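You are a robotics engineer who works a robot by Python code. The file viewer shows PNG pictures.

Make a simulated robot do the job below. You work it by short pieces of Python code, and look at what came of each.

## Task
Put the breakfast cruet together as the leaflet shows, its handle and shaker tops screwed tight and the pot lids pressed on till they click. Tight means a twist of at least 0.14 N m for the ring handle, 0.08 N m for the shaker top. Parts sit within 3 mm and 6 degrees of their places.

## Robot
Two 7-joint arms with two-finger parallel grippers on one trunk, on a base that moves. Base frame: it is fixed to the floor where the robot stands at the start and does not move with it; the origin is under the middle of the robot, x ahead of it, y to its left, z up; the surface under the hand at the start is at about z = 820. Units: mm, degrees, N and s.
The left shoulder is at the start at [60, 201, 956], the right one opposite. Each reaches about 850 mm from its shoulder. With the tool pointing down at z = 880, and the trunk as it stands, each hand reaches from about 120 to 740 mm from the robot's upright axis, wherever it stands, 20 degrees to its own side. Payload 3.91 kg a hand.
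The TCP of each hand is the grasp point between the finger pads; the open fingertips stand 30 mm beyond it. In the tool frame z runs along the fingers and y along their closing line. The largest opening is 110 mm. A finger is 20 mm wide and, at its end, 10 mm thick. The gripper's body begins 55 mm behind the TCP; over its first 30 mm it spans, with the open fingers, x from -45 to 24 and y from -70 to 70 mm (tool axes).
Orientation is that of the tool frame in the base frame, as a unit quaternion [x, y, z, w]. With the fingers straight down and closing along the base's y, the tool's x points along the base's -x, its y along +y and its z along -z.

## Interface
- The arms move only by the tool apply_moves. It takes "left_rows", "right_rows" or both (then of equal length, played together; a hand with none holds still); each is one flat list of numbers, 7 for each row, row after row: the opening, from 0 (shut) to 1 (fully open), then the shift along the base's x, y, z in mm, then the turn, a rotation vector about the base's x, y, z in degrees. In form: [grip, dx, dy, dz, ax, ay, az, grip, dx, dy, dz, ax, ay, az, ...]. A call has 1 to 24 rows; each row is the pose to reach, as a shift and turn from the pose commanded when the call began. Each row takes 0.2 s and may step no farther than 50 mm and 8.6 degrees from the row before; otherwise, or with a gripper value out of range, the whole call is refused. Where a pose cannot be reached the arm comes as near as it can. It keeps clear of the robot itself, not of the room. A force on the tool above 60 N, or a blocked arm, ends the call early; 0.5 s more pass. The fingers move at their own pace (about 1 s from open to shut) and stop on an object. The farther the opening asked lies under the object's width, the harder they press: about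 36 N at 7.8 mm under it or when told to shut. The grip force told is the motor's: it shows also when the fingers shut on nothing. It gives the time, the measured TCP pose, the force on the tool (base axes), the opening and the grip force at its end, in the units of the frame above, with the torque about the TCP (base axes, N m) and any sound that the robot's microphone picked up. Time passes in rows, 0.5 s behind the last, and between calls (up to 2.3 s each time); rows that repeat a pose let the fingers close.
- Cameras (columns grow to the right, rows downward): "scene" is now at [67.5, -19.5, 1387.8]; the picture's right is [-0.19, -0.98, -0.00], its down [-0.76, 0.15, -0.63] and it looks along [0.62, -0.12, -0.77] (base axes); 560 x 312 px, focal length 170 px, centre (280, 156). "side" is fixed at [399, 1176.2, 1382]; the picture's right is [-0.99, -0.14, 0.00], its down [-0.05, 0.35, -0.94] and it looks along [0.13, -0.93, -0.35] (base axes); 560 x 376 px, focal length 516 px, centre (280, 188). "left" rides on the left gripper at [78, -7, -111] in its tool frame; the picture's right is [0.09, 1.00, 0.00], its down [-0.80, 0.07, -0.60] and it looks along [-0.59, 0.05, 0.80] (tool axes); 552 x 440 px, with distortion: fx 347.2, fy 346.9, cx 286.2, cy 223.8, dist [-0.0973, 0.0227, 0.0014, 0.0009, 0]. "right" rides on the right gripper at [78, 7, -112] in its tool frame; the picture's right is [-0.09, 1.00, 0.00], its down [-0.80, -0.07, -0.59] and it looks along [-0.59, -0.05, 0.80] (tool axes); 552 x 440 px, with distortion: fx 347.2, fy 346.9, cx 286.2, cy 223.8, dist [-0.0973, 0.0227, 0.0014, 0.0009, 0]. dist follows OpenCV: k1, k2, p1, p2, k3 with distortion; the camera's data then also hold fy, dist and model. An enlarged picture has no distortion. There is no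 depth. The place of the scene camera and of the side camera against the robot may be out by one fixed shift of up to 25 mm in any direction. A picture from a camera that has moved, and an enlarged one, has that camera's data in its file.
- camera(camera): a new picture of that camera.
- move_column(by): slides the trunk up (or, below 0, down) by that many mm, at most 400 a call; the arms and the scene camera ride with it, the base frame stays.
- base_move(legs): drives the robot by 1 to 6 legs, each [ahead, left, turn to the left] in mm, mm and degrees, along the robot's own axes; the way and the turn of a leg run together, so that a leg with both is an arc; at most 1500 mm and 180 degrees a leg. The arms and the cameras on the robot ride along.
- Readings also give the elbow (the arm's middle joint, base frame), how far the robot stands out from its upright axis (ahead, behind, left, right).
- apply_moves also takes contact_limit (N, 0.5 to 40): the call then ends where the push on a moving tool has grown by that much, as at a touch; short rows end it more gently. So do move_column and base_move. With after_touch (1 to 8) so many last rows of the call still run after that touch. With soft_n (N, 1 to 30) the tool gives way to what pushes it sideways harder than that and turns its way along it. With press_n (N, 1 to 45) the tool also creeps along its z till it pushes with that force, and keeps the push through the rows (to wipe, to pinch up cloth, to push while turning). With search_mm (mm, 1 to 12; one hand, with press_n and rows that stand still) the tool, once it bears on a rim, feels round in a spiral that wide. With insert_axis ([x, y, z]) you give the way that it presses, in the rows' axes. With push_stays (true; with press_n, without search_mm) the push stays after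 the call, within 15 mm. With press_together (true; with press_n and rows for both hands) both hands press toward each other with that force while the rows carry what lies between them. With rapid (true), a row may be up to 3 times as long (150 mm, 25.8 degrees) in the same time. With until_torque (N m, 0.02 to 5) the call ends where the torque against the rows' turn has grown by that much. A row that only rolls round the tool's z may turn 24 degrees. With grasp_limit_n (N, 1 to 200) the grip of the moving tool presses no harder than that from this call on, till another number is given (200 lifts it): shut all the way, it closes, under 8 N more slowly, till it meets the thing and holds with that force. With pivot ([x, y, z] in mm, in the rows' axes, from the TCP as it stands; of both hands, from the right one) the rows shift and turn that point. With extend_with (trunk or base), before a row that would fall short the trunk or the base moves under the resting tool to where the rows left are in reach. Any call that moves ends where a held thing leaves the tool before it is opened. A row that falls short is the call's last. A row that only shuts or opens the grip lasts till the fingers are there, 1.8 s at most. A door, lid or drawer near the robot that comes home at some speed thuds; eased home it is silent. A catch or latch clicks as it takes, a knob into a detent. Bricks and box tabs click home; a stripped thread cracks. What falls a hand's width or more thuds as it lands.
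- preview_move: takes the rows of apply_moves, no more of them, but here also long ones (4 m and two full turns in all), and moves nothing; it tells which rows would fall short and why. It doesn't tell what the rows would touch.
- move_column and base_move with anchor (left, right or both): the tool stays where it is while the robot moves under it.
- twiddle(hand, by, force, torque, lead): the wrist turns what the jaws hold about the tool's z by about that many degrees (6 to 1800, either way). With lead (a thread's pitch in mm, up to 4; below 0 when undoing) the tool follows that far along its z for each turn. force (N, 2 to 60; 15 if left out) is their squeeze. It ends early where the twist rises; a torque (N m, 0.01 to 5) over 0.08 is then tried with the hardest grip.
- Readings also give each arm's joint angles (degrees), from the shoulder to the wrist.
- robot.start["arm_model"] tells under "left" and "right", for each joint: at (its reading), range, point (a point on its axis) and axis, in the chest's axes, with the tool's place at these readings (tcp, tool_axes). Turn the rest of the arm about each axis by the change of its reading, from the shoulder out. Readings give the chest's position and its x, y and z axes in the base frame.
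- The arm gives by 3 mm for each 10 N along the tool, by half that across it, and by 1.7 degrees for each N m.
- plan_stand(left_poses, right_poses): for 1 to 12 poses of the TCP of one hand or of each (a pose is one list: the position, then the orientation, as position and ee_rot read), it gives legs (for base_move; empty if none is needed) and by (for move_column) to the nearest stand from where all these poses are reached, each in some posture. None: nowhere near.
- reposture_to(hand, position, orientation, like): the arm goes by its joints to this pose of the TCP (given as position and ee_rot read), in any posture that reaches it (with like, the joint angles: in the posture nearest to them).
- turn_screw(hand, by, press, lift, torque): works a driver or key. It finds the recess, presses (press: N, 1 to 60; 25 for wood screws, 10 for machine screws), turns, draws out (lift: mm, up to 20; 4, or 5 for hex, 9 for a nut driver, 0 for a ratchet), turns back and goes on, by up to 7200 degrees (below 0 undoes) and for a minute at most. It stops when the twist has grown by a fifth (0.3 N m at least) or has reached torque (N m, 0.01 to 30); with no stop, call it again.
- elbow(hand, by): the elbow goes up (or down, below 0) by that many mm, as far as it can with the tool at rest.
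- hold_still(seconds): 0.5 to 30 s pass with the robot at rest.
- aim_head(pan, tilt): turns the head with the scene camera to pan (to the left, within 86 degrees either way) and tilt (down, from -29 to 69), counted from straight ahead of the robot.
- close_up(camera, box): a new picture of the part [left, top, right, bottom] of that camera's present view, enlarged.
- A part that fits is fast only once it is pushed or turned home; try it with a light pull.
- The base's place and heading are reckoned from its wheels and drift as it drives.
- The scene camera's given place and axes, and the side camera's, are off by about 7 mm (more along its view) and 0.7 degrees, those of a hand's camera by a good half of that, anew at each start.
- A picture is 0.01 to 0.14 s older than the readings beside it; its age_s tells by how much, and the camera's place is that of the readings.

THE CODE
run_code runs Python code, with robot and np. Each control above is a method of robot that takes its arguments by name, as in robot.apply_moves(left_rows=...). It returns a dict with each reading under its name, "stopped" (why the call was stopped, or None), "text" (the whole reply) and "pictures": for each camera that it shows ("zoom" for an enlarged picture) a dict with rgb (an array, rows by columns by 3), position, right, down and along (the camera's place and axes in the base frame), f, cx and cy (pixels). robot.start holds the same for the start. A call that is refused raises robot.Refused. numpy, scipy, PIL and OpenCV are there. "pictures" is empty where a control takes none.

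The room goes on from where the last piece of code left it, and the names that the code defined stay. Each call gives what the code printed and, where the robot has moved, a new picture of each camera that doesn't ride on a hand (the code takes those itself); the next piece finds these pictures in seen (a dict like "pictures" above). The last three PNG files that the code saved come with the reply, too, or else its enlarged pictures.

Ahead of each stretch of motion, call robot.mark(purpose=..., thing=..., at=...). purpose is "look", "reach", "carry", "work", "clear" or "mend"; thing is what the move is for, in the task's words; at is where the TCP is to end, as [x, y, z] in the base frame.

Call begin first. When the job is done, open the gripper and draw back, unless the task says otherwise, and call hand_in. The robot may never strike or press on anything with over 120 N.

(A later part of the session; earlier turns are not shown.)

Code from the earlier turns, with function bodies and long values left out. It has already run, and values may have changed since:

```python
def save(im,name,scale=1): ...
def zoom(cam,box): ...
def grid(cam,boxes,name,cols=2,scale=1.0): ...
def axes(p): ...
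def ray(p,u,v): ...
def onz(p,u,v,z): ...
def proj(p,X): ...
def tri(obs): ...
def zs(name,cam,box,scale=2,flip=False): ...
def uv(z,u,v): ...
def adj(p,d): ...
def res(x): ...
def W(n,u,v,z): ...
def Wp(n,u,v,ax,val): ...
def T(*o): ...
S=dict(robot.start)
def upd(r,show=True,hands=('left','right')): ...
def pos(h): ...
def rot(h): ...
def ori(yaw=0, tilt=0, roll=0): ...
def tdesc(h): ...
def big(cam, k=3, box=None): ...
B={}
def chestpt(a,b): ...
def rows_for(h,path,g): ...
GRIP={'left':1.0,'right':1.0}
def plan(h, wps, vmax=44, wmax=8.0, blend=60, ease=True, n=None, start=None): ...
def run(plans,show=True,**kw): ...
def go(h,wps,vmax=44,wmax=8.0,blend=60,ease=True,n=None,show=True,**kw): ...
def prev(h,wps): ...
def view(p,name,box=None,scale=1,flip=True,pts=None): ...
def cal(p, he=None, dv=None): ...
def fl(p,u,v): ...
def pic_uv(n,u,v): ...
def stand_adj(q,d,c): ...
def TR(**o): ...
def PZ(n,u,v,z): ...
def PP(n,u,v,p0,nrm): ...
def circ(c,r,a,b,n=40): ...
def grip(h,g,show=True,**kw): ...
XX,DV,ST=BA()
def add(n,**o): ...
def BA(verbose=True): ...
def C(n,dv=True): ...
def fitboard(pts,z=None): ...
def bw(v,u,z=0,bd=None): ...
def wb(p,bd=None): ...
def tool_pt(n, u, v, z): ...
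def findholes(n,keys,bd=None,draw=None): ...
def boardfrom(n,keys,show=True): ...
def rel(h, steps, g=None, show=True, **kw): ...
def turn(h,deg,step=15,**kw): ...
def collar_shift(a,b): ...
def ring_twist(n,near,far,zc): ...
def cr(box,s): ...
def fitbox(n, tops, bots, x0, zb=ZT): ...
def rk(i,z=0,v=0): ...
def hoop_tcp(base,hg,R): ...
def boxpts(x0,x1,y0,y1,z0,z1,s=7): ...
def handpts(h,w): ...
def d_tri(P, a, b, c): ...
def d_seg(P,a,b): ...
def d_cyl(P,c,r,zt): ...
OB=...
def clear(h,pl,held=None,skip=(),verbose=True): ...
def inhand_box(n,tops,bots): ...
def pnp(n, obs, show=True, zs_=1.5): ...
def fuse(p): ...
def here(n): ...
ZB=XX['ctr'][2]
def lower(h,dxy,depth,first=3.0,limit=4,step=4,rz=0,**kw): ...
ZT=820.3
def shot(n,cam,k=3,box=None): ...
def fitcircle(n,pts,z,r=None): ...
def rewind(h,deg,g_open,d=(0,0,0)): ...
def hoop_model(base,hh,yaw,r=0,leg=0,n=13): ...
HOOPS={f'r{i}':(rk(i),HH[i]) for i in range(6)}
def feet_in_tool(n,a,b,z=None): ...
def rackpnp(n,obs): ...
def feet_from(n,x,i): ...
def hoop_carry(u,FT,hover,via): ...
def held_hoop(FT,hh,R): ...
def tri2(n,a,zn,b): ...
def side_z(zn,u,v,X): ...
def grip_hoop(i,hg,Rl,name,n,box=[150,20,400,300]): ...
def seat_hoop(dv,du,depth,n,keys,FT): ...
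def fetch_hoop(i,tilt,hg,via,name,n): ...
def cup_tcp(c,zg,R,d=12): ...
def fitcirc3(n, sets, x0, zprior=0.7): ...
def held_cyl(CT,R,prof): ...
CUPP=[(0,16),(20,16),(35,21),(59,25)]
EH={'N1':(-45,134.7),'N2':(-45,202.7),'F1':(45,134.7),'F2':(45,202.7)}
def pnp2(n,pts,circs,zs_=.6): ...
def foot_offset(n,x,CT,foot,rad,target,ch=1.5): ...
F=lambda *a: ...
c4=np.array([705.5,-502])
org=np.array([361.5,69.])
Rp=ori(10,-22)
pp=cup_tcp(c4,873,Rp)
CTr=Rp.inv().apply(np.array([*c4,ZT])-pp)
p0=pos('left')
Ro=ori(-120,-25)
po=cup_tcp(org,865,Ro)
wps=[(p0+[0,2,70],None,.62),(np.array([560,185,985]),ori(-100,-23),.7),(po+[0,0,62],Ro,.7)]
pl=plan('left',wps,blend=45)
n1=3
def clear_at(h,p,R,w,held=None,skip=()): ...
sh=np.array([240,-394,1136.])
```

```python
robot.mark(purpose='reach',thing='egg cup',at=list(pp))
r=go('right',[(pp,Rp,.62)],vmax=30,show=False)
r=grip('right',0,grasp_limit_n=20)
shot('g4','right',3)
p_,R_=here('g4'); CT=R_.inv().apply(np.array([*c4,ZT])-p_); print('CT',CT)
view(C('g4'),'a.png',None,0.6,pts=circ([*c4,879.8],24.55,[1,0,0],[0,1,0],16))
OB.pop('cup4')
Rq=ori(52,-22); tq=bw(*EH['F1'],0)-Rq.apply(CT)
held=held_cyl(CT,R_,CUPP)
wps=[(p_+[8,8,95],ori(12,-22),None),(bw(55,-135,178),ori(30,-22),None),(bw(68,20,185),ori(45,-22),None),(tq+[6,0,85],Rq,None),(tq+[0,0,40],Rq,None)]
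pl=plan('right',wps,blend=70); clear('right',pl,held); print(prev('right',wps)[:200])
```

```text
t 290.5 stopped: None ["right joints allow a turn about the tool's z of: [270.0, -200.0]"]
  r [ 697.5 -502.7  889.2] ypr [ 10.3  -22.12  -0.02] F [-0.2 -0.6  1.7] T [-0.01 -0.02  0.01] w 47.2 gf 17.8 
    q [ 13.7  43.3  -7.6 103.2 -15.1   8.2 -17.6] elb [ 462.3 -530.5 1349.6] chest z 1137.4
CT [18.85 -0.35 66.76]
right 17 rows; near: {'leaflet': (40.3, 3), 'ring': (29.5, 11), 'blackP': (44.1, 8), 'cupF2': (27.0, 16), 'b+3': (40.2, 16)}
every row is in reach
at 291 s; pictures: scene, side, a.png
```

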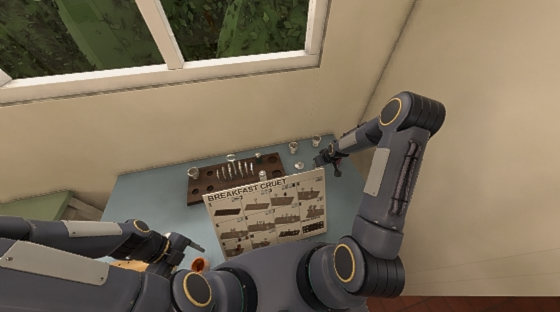

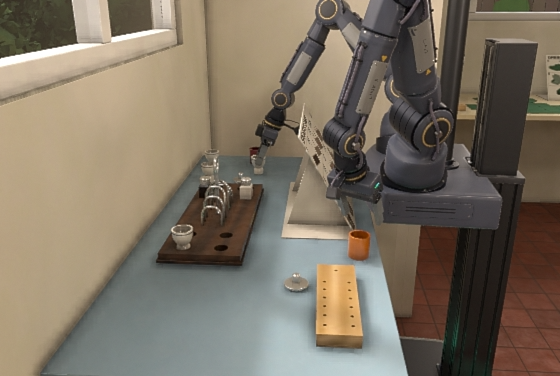

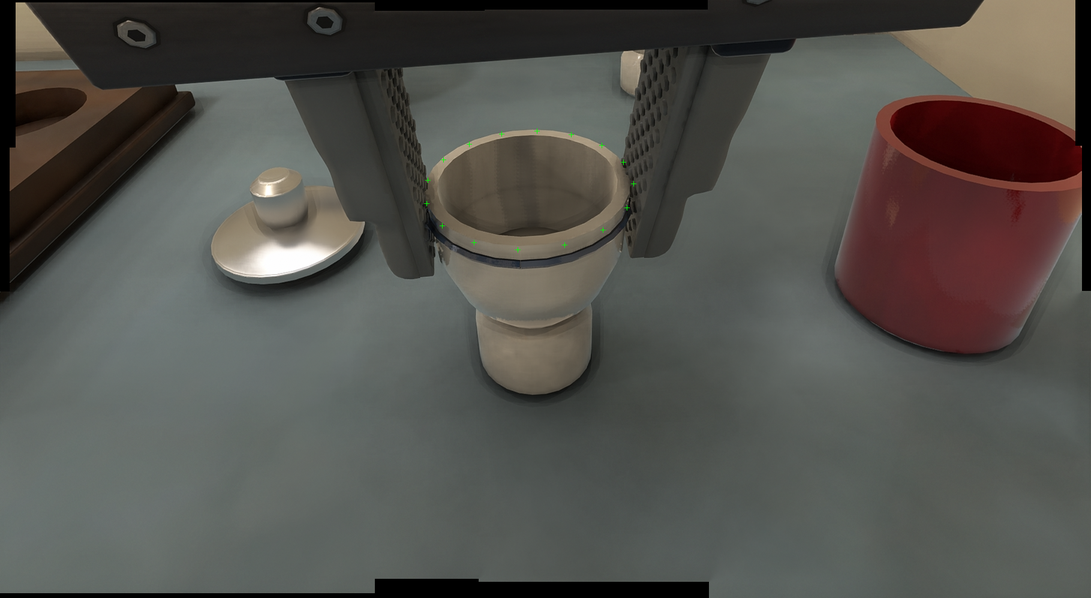

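```python
def forearm(h):
    e=np.array(S[h+'_elbow']); w=pos(h)-rot(h).apply([0,0,205]); s=np.array([240,8 if h=='left' else -394,1136.])
    t=np.linspace(0,1,30)[:,None]
    return round(float(d_seg(e+(w-e)*t,XX['TL'],XX['TR']).min()),0),round(float(d_seg(e+(s-e)*t,XX['TL'],XX['TR']).min()),0)
robot.mark(purpose='carry',thing='egg cup',at=list(tq+[0,0,-15]))
r=run({'right':pl})
print('axis distance to leaflet top (forearm, upper arm)',forearm('right'))
shot('h4','right',3)
p_,R_=here('h4'); m=p_+R_.apply(CT)
view(C('h4'),'a.png',None,0.6,pts=np.vstack([circ(m+[0,0,59.5],24.55,[1,0,0],[0,1,0],12),circ(m+[0,0,1.5],15.95,[1,0,0],[0,1,0],12)]+[circ(bw(*EH[k]),16.5,[1,0,0],[0,1,0],12) for k in EH]))
zs('s9','side',[150,40,420,260],2)
```

```text
t 294.3 stopped: None ["right joints allow a turn about the tool's z of: [190.0, -170.0]"]
  r [770.9  57.6 955.5] ypr [ 51.91 -22.24  -0.18] F [ 0.5  0.5 -0.1] T [ 0.   -0.01 -0.01] w 47.2 gf 17.2 
    q [-36.7  85.    3.   34.8 -16.6  51.6  -8.2] elb [ 510.6 -214.4 1234.6] chest z 1137.0
axis distance to leaflet top (forearm, upper arm) (132.0, 148.0)
at 294 s; pictures: scene, side, a.png, s9.png
```

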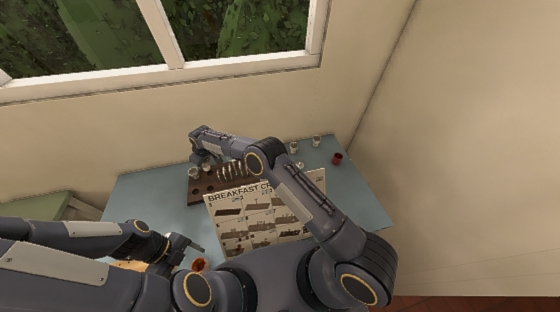

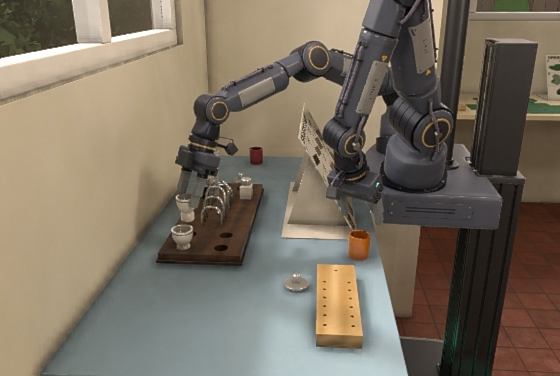

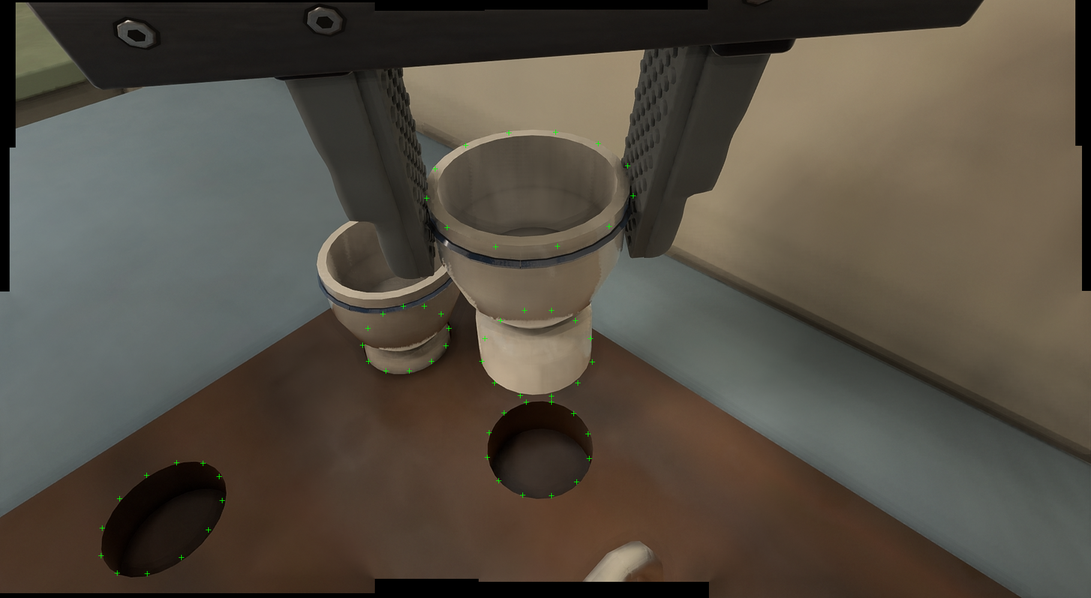

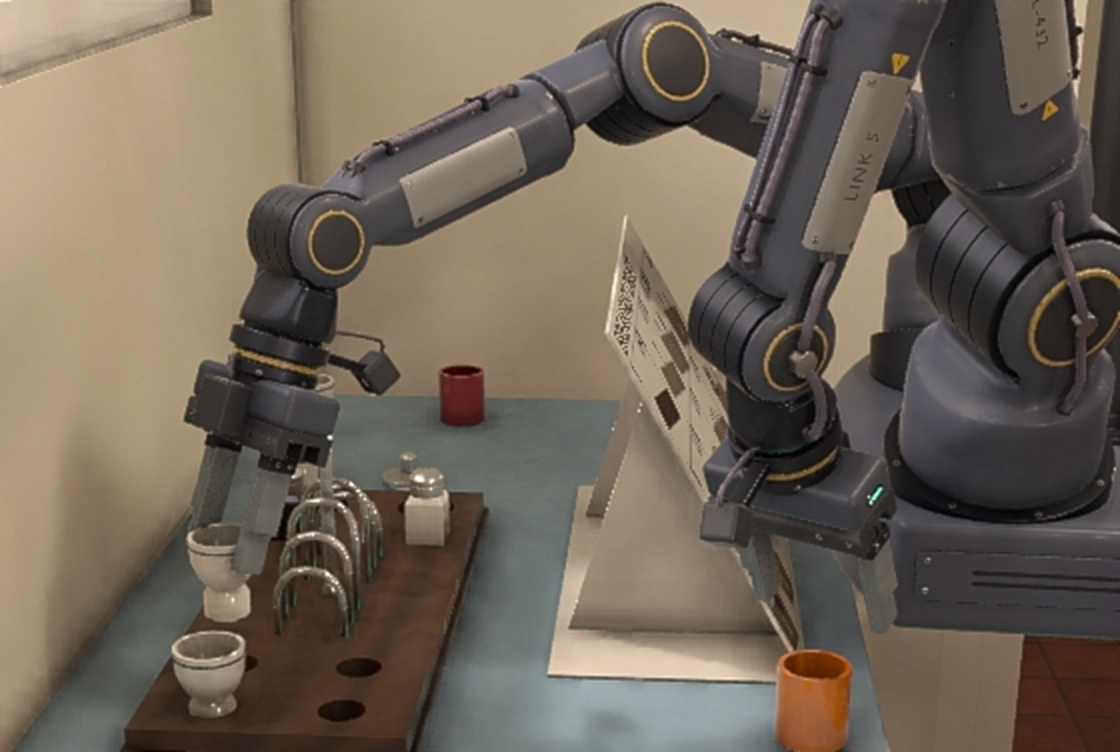

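```python
p_,R_=here('h4'); m=p_+R_.apply(CT); d=bw(*EH['F1'],7)-m; print(d)
r=rel('right',[d*.55,d])
print(forearm('right'))
shot('h4b','right',4,[170,60,400,260])
p_,R_=here('h4b'); m=p_+R_.apply(CT); print(wb(m)-EH['F1'],m[2]-ZB, B['h4b']['rgb'].shape)
view(C('h4b'),'a.png',None,1,pts=np.vstack([circ(m+[0,0,1.5],15.95,[1,0,0],[0,1,0],12)]+[circ(bw(*EH[k]),16.5,[1,0,0],[0,1,0],12) for k in EH]))
zs('s9','side',[150,180,250,260],2)
```

```text
[ -2.17  -0.99 -32.83]
t 295.2 stopped: None ["right joints allow a turn about the tool's z of: [190.0, -170.0]"]
  r [768.8  56.4 923.7] ypr [ 51.86 -21.97  -0.17] F [ 0.7 -0.1 -0.7] T [-0.04  0.02  0.01] w 47.2 gf 17.3 
    q [-36.   87.3   2.6  36.  -16.9  48.2  -8. ] elb [ 513.  -213.3 1221. ] chest z 1137.0
(115.0, 136.0)
[-1.03 -0.95] 7.587668696779815 (827, 958, 3)
at 295 s; pictures: scene, side, a.png, s9.png
```

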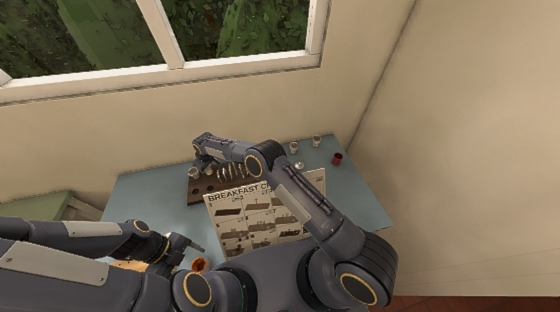

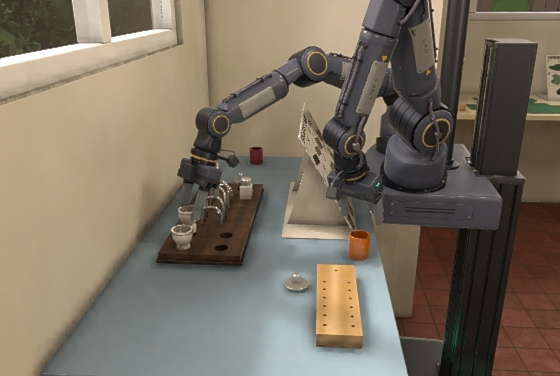

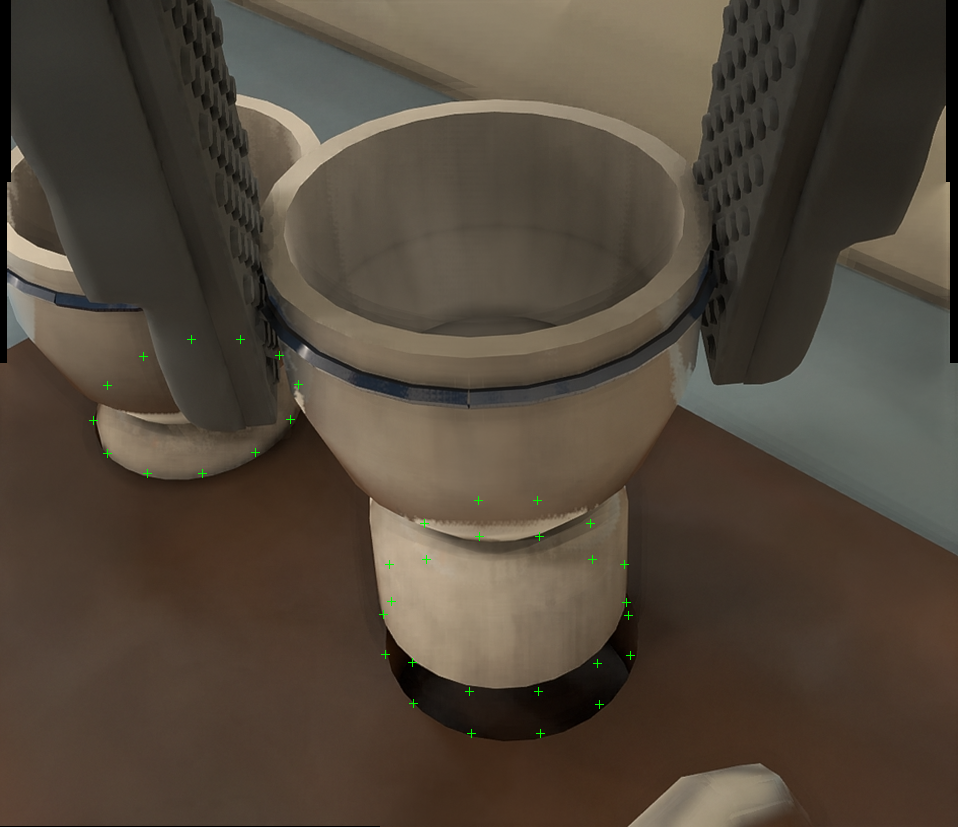

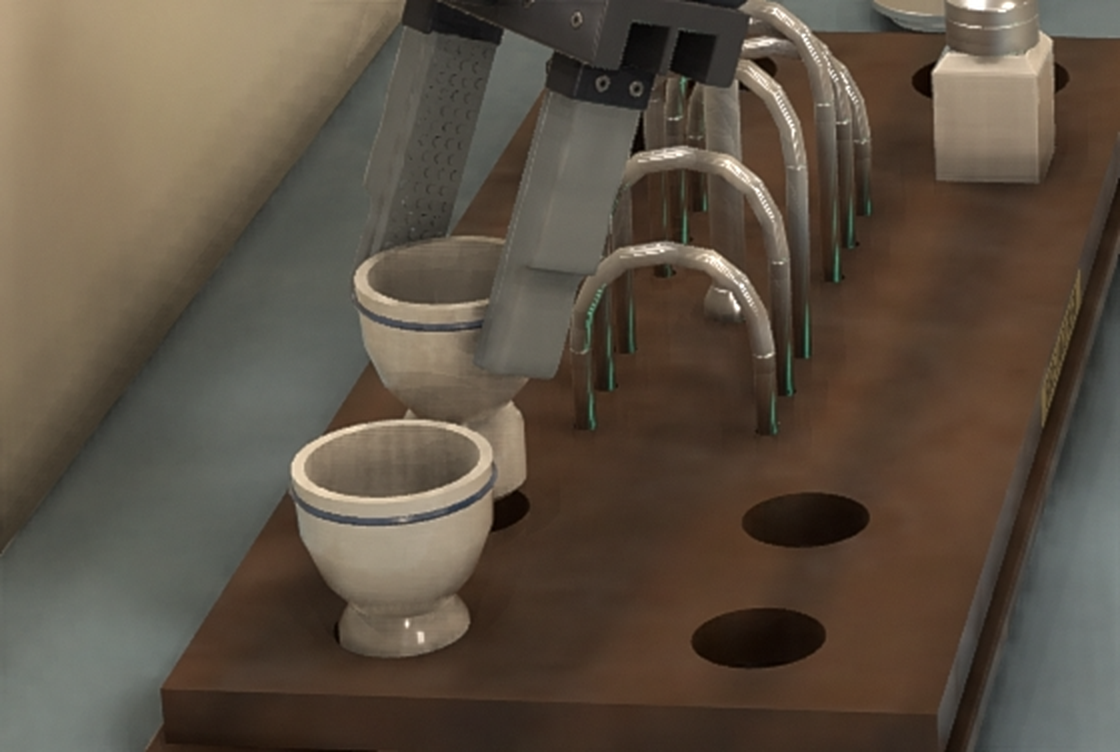

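```python
def aim(n,CT,hole,foot,rh=16.5,rf=15.95,ch=1.5):
    p_,R_=here(n); m=p_+R_.apply(CT)
    ch_,e1=fitcircle(n,hole,ZB,rh); cf,e2=fitcircle(n,foot,m[2]+ch,rf)
    a,_=fitcircle(n,hole,ZB); b,_=fitcircle(n,foot,m[2]+ch)
    d=ch_[:2]-cf[:2]; print('hole',wb(ch_),'free r %.2f res %.2f'%(a[2],e1),'| foot',wb(cf),'free r %.2f res %.2f'%(b[2],e2),'| move',d,'height %.1f'%(m[2]-ZB)); return d
d=aim('h4b',CT,[(386,650),(394,680),(415,708),(450,730),(505,741),(560,732),(600,709),(626,680),(637,645)],[(384,620),(398,648),(425,671),(460,684),(500,688),(545,683),(585,666),(612,638),(625,605)])
if np.linalg.norm(d)<2.5:
    r=lower('right',d,26,limit=4.5)
    m=pos('right')+rot('right').apply(CT); print('foot',wb(m)-EH['F1'],m[2]-ZB,forearm('right'))
    zs('s9','side',[150,180,250,260],2)
```

```text
hole [ 44.72 134.  ] free r 16.73 res 0.24 | foot [ 44.22 134.52] free r 16.06 res 0.29 | move [ 0.54 -0.49] height 7.6
t 297.6 stopped: stopped in row 8 (right hand): the force on the tool changed by as much as was asked; the commanded pose now lies on the row's line, as far along as the tool got ["right joints allow a turn about the tool's z of: [190.0, -170.0]", "stopped in row 8 (right hand): the force on the tool changed by as much as was asked; the commanded pose now lies on the row's line, as far along as the tool got"]
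  r [768.5  56.6 902.1] ypr [ 51.97 -21.96  -0.19] F [ 0.4 -0.1  0.5] T [-0.04  0.    0.  ] w 47.2 gf 17.3 
    q [-35.5  89.7   2.5  35.  -17.   46.6  -8.2] elb [ 512.6 -214.3 1207.6] chest z 1137.0
foot [-1.24 -0.04] -13.75254750667466 (101.0, 124.0)
at 298 s; pictures: scene, side, s9.png
```

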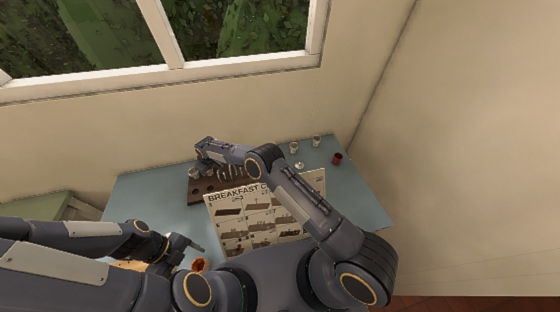

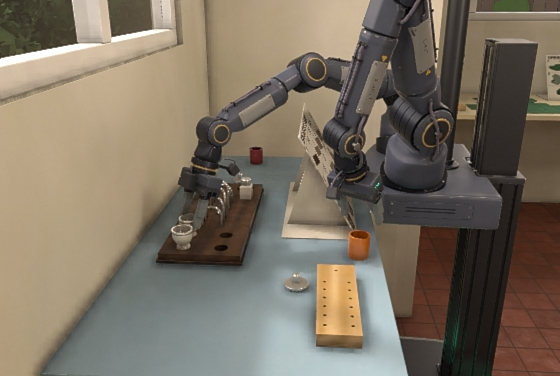

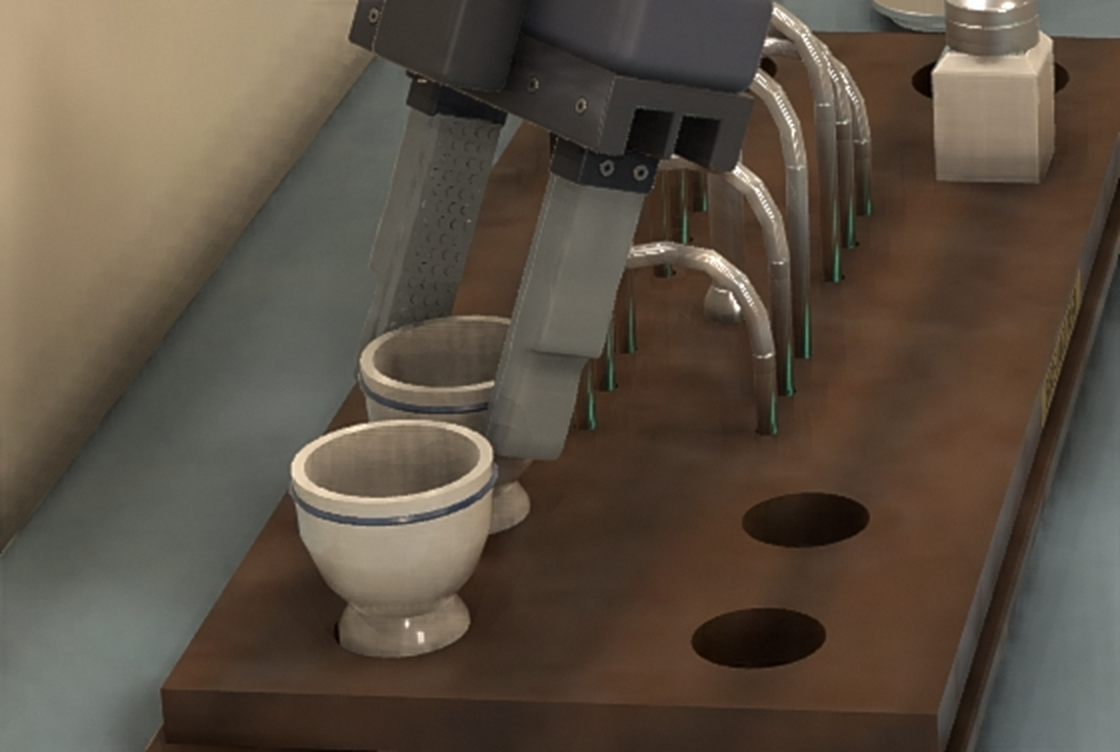

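```python
OB['cupF1']=(tuple(bw(*EH['F1'])[:2]),25,892)
cm=np.array([852.7,-401.5]); Rp=ori(12,-22); pp=cup_tcp(cm,873,Rp)
p0=pos('right')
robot.mark(purpose='clear',thing='egg cup',at=list(p0+[0,0,90]))
grip('right',.56,show=False)
wps=[(p0+[4,0,70],None,.56),(bw(70,70,170),ori(47,-22),.6),(bw(78,-60,160),ori(36,-22),.64),(pp+[-2,30,75],ori(15,-22),.68),(pp+[0,0,55],Rp,.68)]
pl=plan('right',wps,blend=60); mn=clear('right',pl,skip=('cupF1',))
if mn>10:
    robot.mark(purpose='reach',thing='egg cup',at=list(pp))
    r=run({'right':pl})
    shot('c5','right',3)
    view(C('c5'),'a.png',None,0.6,pts=circ([*cm,879.8],24.55,[1,0,0],[0,1,0],16))
    zs('s9','side',[150,140,280,260],2)
```

```text
right 14 rows; near: {'stem': (42.0, 6), 'ring': (29.9, 5), 'cupmid': (35.1, 13), 'cupF2': (12.9, 0), 'b+3': (41.8, 0)}
t 302.1 stopped: None ["right joints allow a turn about the tool's z of: [220.0, -190.0]"]
  r [ 846.4 -406.1  944.1] ypr [ 11.74 -22.07   0.4 ] F [-0.1 -0.5 -0.4] T [-0.03 -0.03  0.01] w 74.1 gf 0.0 
    q [ -1.3  55.7  -7.4  70.5 -13.2  32.2  -7.6] elb [ 515.6 -454.  1319.5] chest z 1137.4
at 302 s; pictures: scene, side, a.png, s9.png
```

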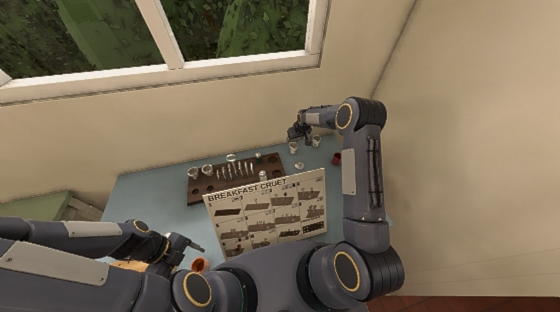

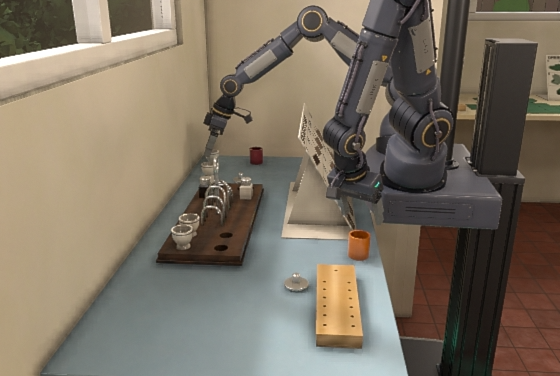

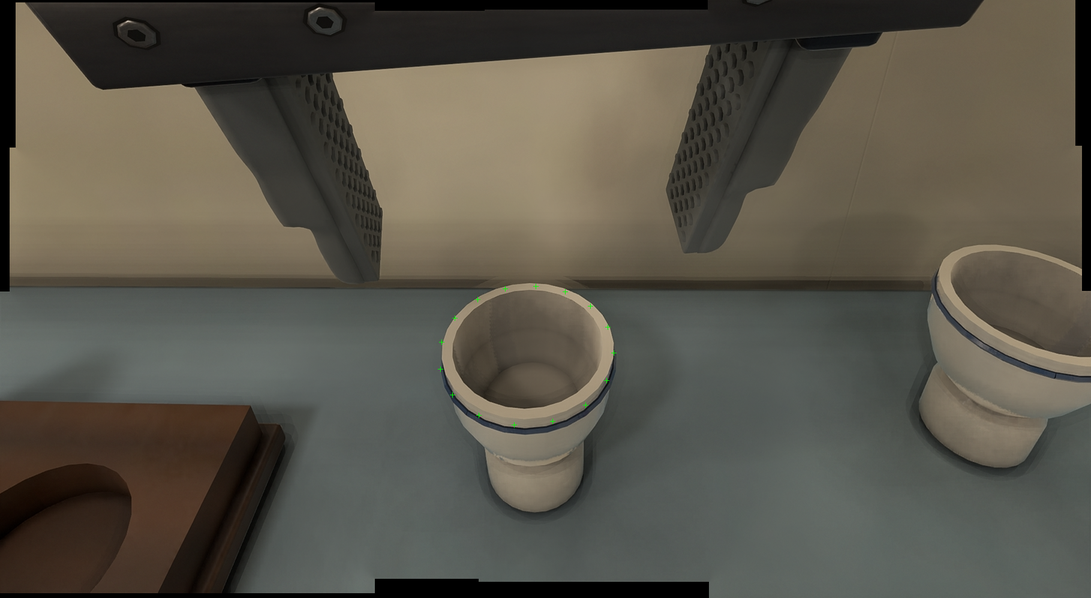

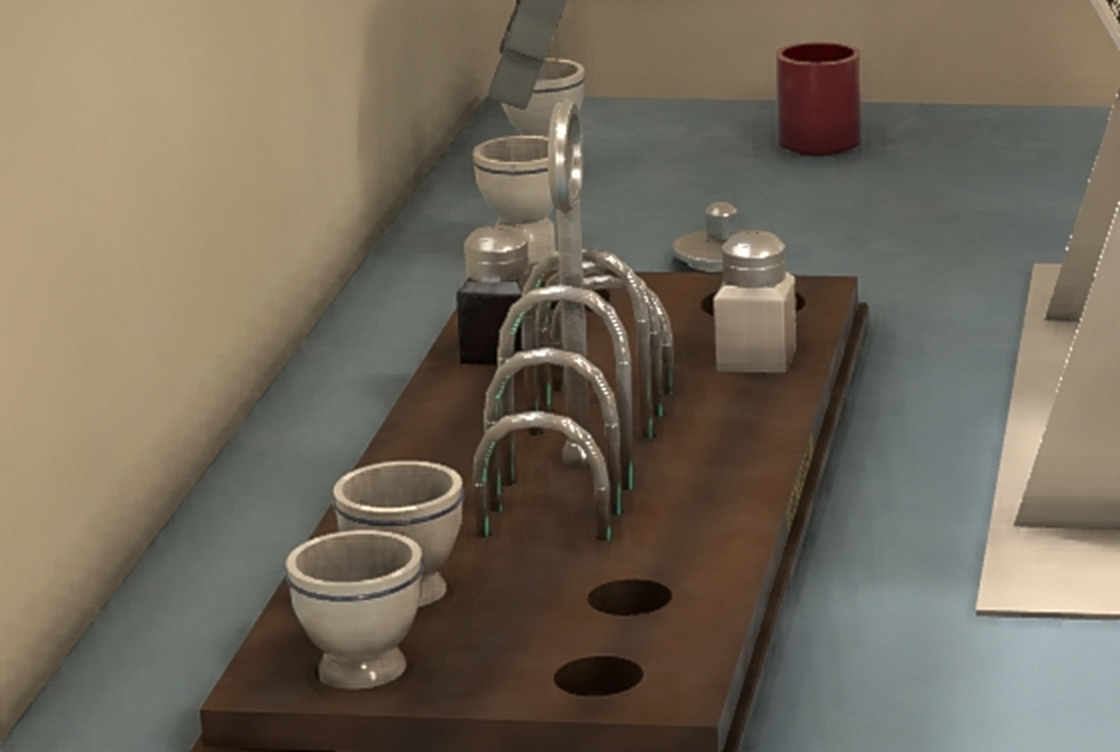

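```python
f=cr([0,0],0.6)
c,e=fitcircle('c5',F((443,355),(457,315),(490,291),(532,283),(575,293),(603,320),(613,355),(598,392),(565,414),(525,421),(485,412),(455,388)),879.8); print(c,e)
cm=c[:2]
for hole,others,yaws in(('N1',[],(-20,-10,0,10,60,70,80,90)),('N2',['N1'],(40,50,60,70,80)),('N1',['N2'],(60,70,80,90))):
    for o in others: OB['cup'+o]=(tuple(bw(*EH[o])[:2]),25,892)
    for yaw in yaws:
        R=ori(yaw,-22); p=bw(*EH[hole],-14)-R.apply(CTr); w=p-R.apply([0,0,205])
        print(hole,yaw,'reach %.0f'%np.linalg.norm(w-sh),end=' '); clear_at('right',p,R,.56)
    for o in others: OB.pop('cup'+o)
```

```text
[ 853.84 -401.83   24.35] 0.7533861475226367
N1 -20 reach 604 right 2 rows; near: {'cupF2': (43.5, 1), 'cupF1': (43.5, 1), 'b+2': (41.2, 1), 'b+3': (23.8, 1)}
N1 -10 reach 591 right 2 rows; near: {'b+2': (37.2, 1), 'b+3': (17.0, 1)}
N1 0 reach 579 right 2 rows; near: {'b+2': (31.8, 1), 'b+3': (12.3, 1)}
N1 10 reach 569 right 2 rows; near: {'leaflet': (44.9, 1), 'b+2': (29.4, 1), 'b+3': (11.8, 1)}
N1 60 reach 554 right 2 rows; near: {'stem': (42.9, 1), 'ring': (27.9, 1), 'cupF1': (24.1, 1), 'b+1': (26.3, 1), 'b+2': (26.8, 1), 'b+3': (9.2, 1)}
N1 70 reach 560 right 2 rows; near: {'stem': (41.8, 1), 'ring': (20.1, 1), 'cupF1': (19.8, 1), 'b+1': (30.4, 1), 'b+2': (24.2, 1), 'b+3': (14.1, 1)}
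N1 80 reach 568 right 2 rows; near: {'ring': (25.0, 1), 'cupF1': (16.2, 1), 'b+1': (39.3, 1), 'b+2': (28.2, 1), 'b+3': (20.3, 1)}
N1 90 reach 578 right 2 rows; near: {'stem': (40.2, 1), 'ring': (35.6, 1), 'cupF1': (15.1, 1), 'b+2': (34.2, 1), 'b+3': (28.1, 1)}
N2 40 reach 599 right 2 rows; near: {'cupF2': (35.0, 1), 'cupF1': (38.5, 1), 'cupN1': (1.4, 1)}
N2 50 reach 598 right 2 rows; near: {'cupF2': (28.8, 1), 'cupF1': (37.3, 1), 'cupN1': (9.2, 1)}
N2 60 reach 599 right 2 rows; near: {'cupF2': (24.1, 1), 'cupF1': (36.9, 1), 'cupN1': (15.8, 1)}
N2 70 reach 604 right 2 rows; near: {'cupF2': (19.8, 1), 'cupF1': (35.1, 1), 'cupN1': (21.4, 1)}
N2 80 reach 611 right 2 rows; near: {'cupF2': (16.2, 1), 'cupF1': (35.2, 1), 'cupN1': (26.7, 1)}
N1 60 reach 554 right 2 rows; near: {'stem': (42.9, 1), 'ring': (27.9, 1), 'cupF1': (24.1, 1), 'cupN2': (17.7, 1), 'b+1': (26.3, 1), 'b+2': (26.8, 1), 'b+3': (9.2, 1)}
N1 70 reach 560 right 2 rows; near: {'stem': (41.8, 1), 'ring': (20.1, 1), 'cupF1': (19.8, 1), 'cupN2': (23.5, 1), 'b+1': (30.4, 1), 'b+2': (24.2, 1), 'b+3': (14.1, 1)}
N1 80 reach 568 right 2 rows; near: {'ring': (25.0, 1), 'cupF1': (16.2, 1), 'cupN2': (29.2, 1), 'b+1': (39.3, 1), 'b+2': (28.2, 1), 'b+3': (20.3, 1)}
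N1 90 reach 578 right 2 rows; near: {'stem': (40.2, 1), 'ring': (35.6, 1), 'cupF1': (15.1, 1), 'cupN2': (35.1, 1), 'b+2': (34.2, 1), 'b+3': (28.1, 1)}
at 302 s; pictures: none, as the robot has not moved
```

```python
pp=cup_tcp(cm,873,Rp)
robot.mark(purpose='reach',thing='egg cup',at=list(pp))
r=go('right',[(pp,Rp,.62)],vmax=30,show=False)
r=grip('right',0,grasp_limit_n=20)
shot('g5','right',3)
p_,R_=here('g5'); CT=R_.inv().apply(np.array([*cm,ZT])-p_); print('CT',CT)
OB.pop('cupmid')
Rq=ori(45,-22); tq=bw(*EH['N2'],0)-Rq.apply(CT)
held=held_cyl(CT,R_,CUPP)
wps=[(p_+[-6,8,95],ori(14,-22),None),(bw(72,-135,172),ori(28,-22),None),(bw(62,45,180),ori(42,-22),None),(tq+[12,-14,100],Rq,None),(tq+[0,0,50],Rq,None),(tq+[0,0,7],Rq,None)]
pl=plan('right',wps,blend=70); mn=clear('right',pl,held); t=prev('right',wps); print(t[:200])
if mn>15 and t.startswith('every') and 45<S['right_width']<49:
    robot.mark(purpose='carry',thing='egg cup',at=list(tq+[0,0,-14]))
    r=run({'right':pl}); print(forearm('right'))
    shot('h5','right',4,[170,60,400,260])
    p_,R_=here('h5'); m=p_+R_.apply(CT); print(wb(m)-EH['N2'],m[2]-ZB)
    view(C('h5'),'a.png',None,1,pts=np.vstack([circ(m+[0,0,1.5],15.95,[1,0,0],[0,1,0],12)]+[circ(bw(*EH[k]),16.5,[1,0,0],[0,1,0],12) for k in EH]))
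    zs('s9','side',[160,180,260,260],2)
```

```text
t 304.5 stopped: None ["right joints allow a turn about the tool's z of: [220.0, -190.0]"]
  r [ 846.1 -400.   889.8] ypr [ 12.12 -22.    -0.37] F [ 0.  -0.8 -0.1] T [-0.01 -0.05 -0.03] w 48.3 gf 13.3 
    q [ -0.6  62.   -8.6  69.7 -13.8  26.5  -6.6] elb [ 534.7 -449.9 1287.5] chest z 1137.4
CT [19.79 -3.24 67.05]
right 18 rows; near: {'ring': (31.3, 9), 'blackP': (36.7, 6), 'cupF2': (36.3, 17), 'b+1': (40.1, 11), 'b+2': (44.4, 11)}
every row is in reach
t 309.0 stopped: None ["right joints allow a turn about the tool's z of: [180.0, -200.0]"]
  r [671.6 122.  921.6] ypr [ 45.14 -21.96  -0.02] F [ 0.6 -0.3 -0.9] T [-0.01  0.04 -0.01] w 48.1 gf 17.5 
    q [-49.6  85.2  -2.9  47.  -17.   42.   13.8] elb [ 457.2 -163.2 1252.7] chest z 1137.9
(87.0, 181.0)
[-1.4   0.43] 5.53410168526068
at 309 s; pictures: scene, side, a.png, s9.png
```

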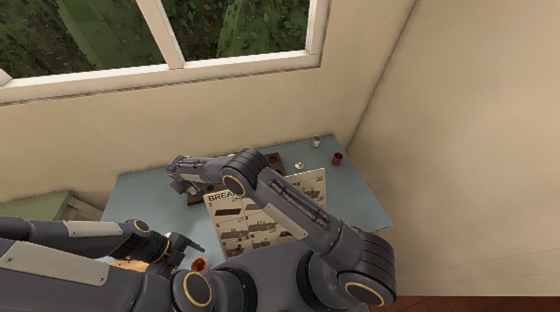

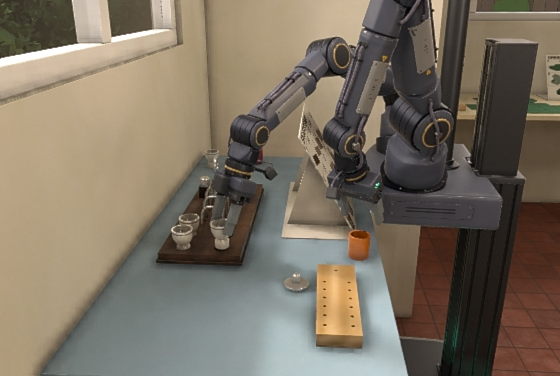

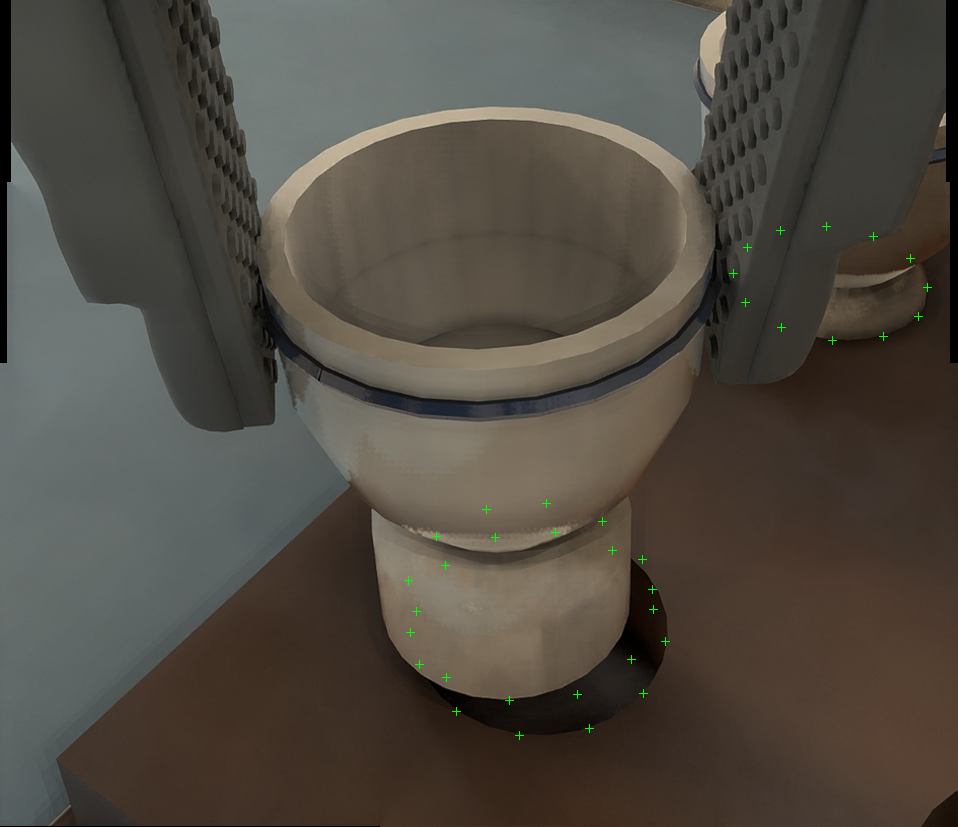

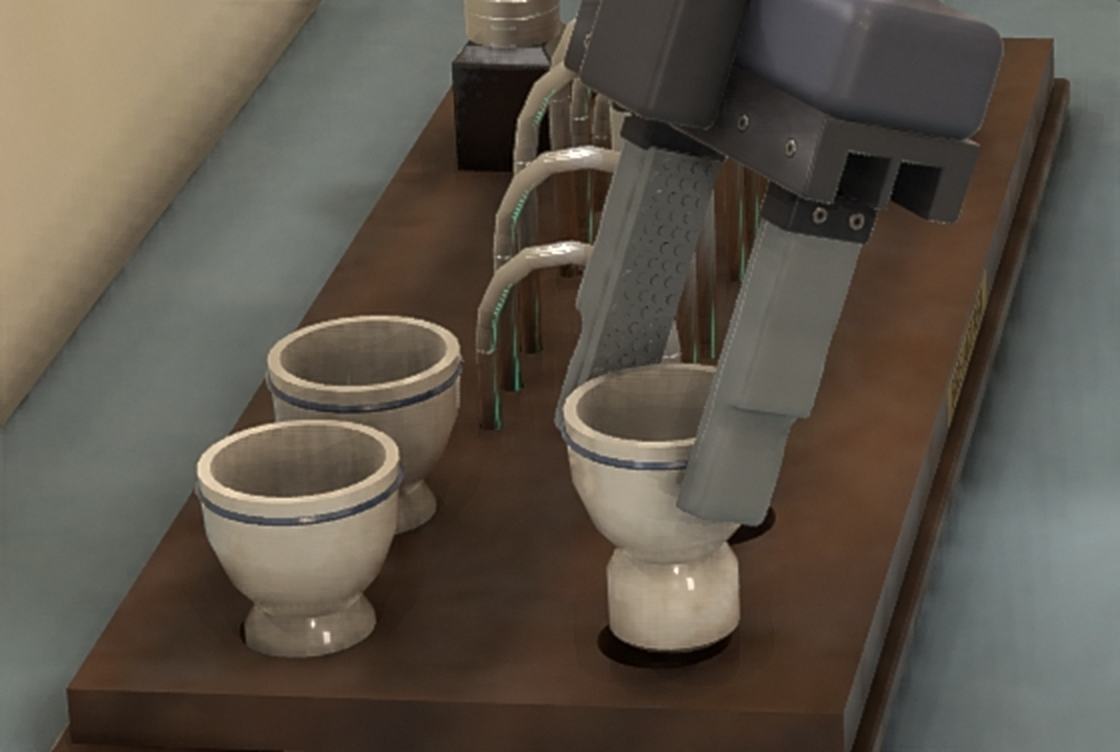

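```python
CT[1]=0
d=aim('h5',CT,[(432,680),(460,708),(500,728),(545,735),(590,727),(630,705),(655,675),(666,635),(658,595),(635,562)],[(386,625),(402,660),(430,682),(465,695),(505,699),(550,692),(590,675),(615,647),(629,612)])
r=rel('right',[(d[0],d[1],-1.5)])
shot('h5b','right',4,[170,60,400,260])
p_,R_=here('h5b'); m=p_+R_.apply(CT); print(wb(m)-EH['N2'],m[2]-ZB)
view(C('h5b'),'a.png',None,1)
zs('s9','side',[160,180,260,260],2)
```

```text
hole [-44.54 202.65] free r 16.46 res 0.15 | foot [-47.95 205.7 ] free r 15.99 res 0.24 | move [ 3.6  -2.81] height 5.5
t 309.7 stopped: None ["right joints allow a turn about the tool's z of: [180.0, -200.0]"]
  r [675.2 119.4 920.1] ypr [ 45.16 -21.81  -0.08] F [-0.4  0.   0. ] T [-0.01  0.   -0.01] w 48.1 gf 17.9 
    q [-49.   85.3  -2.9  47.  -17.   41.9  13.2] elb [ 460.6 -166.5 1251.5] chest z 1137.9
[ 0.2  -0.43] 3.437075402110736
at 310 s; pictures: scene, side, a.png, s9.png
```

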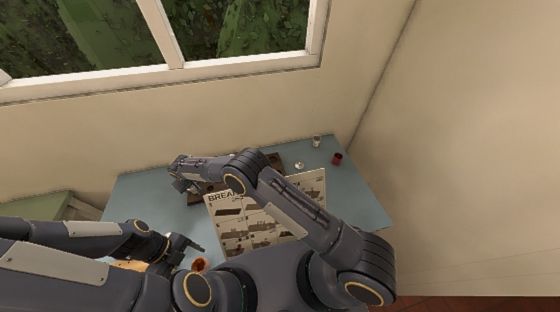

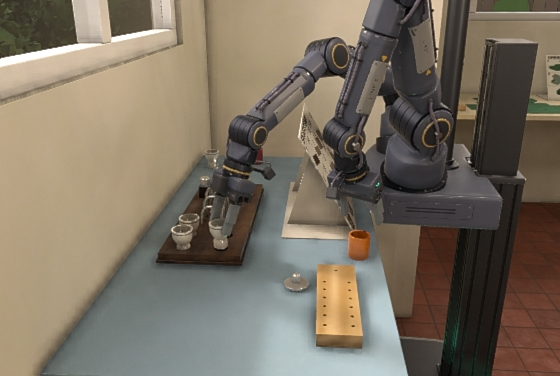

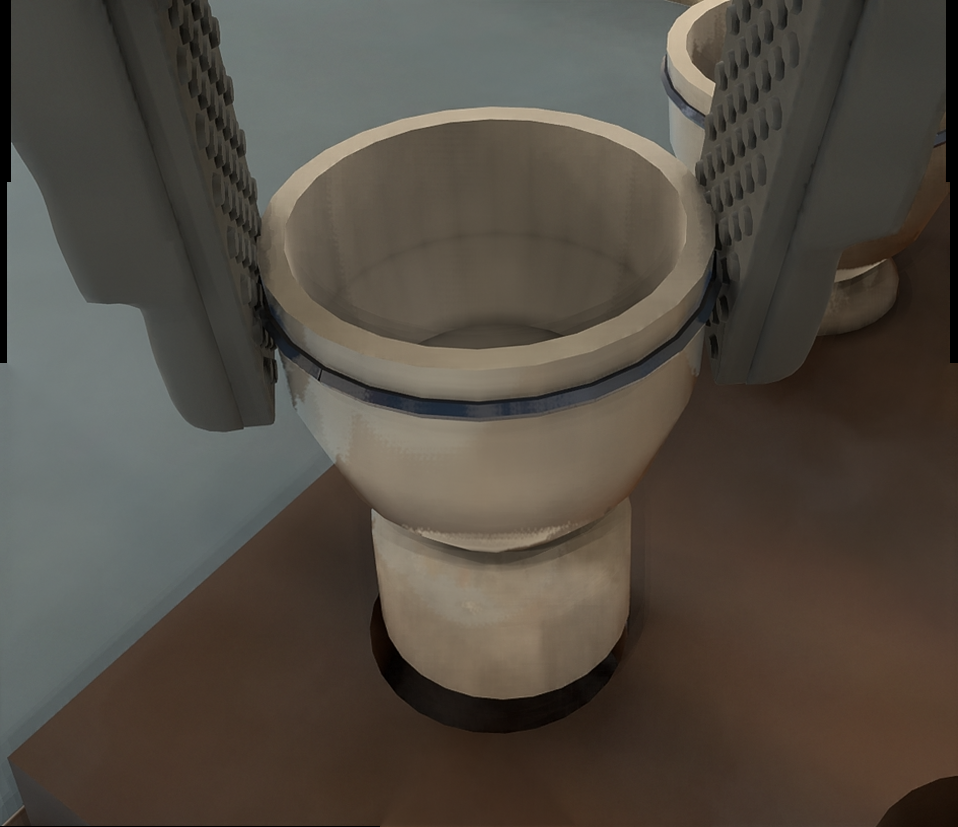

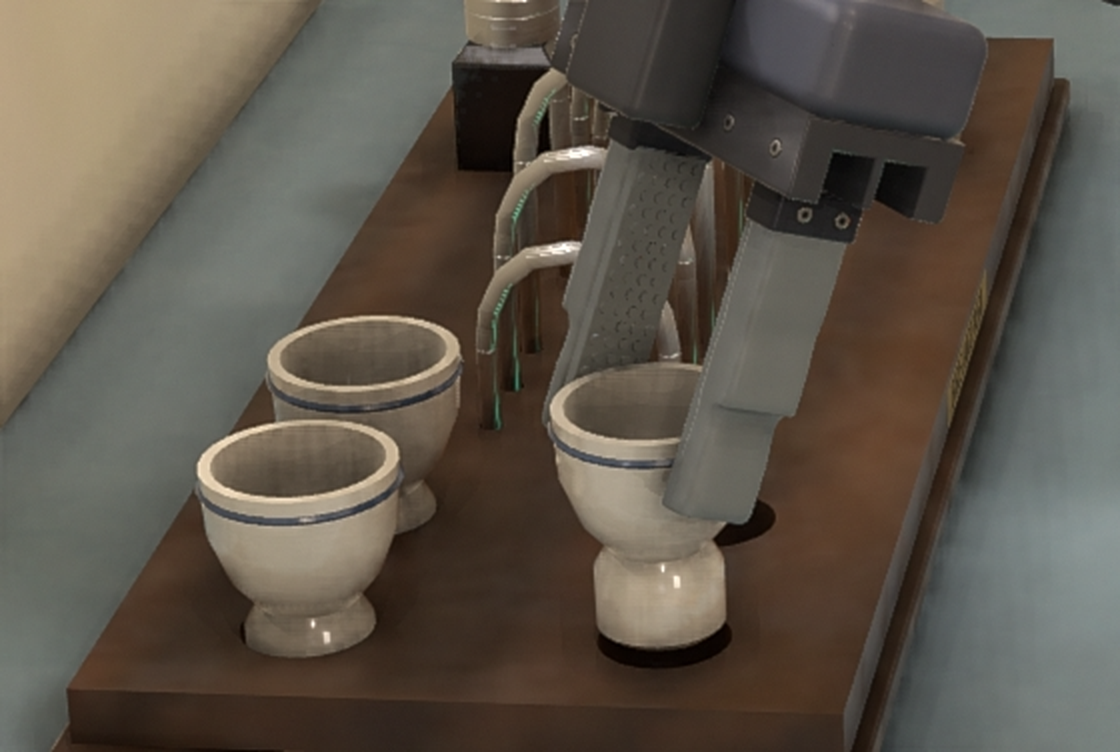

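```python
f=cr([0,0],1)
d=aim('h5b',CT,[(378,602),(371,630),(379,668),(402,700),(445,725),(497,733),(550,724),(592,700),(618,668),(627,635)],[(386,625),(402,660),(430,682),(465,695),(505,699),(550,692),(590,675),(615,647),(629,612)])
if np.linalg.norm(d)<2:
    r=lower('right',d*.8,22,first=2,limit=4.5)
    m=pos('right')+rot('right').apply(CT); print('foot',wb(m)-EH['N2'],m[2]-ZB,forearm('right'))
    zs('s9','side',[160,180,260,260],2)
```

```text
hole [-45.17 202.97] free r 16.63 res 0.17 | foot [-44.2 202.4] free r 15.99 res 0.24 | move [-1.01  0.49] height 3.4
t 311.8 stopped: stopped in row 7 (right hand): the force on the tool changed by as much as was asked; the commanded pose now lies on the row's line, as far along as the tool got ["right joints allow a turn about the tool's z of: [180.0, -200.0]", "stopped in row 7 (right hand): the force on the tool changed by as much as was asked; the commanded pose now lies on the row's line, as far along as the tool got"]
  r [675.6 118.3 900.9] ypr [ 45.14 -21.96   0.24] F [-0.4  1.8  0.6] T [0.15 0.04 0.  ] w 48.1 gf 17.2 
    q [-48.5  87.   -3.   46.9 -17.1  40.   13.3] elb [ 461.3 -162.7 1241.5] chest z 1137.9
foot [-0.27 -0.66] -15.572880510094024 (76.0, 170.0)
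at 312 s; pictures: scene, side, s9.png
```

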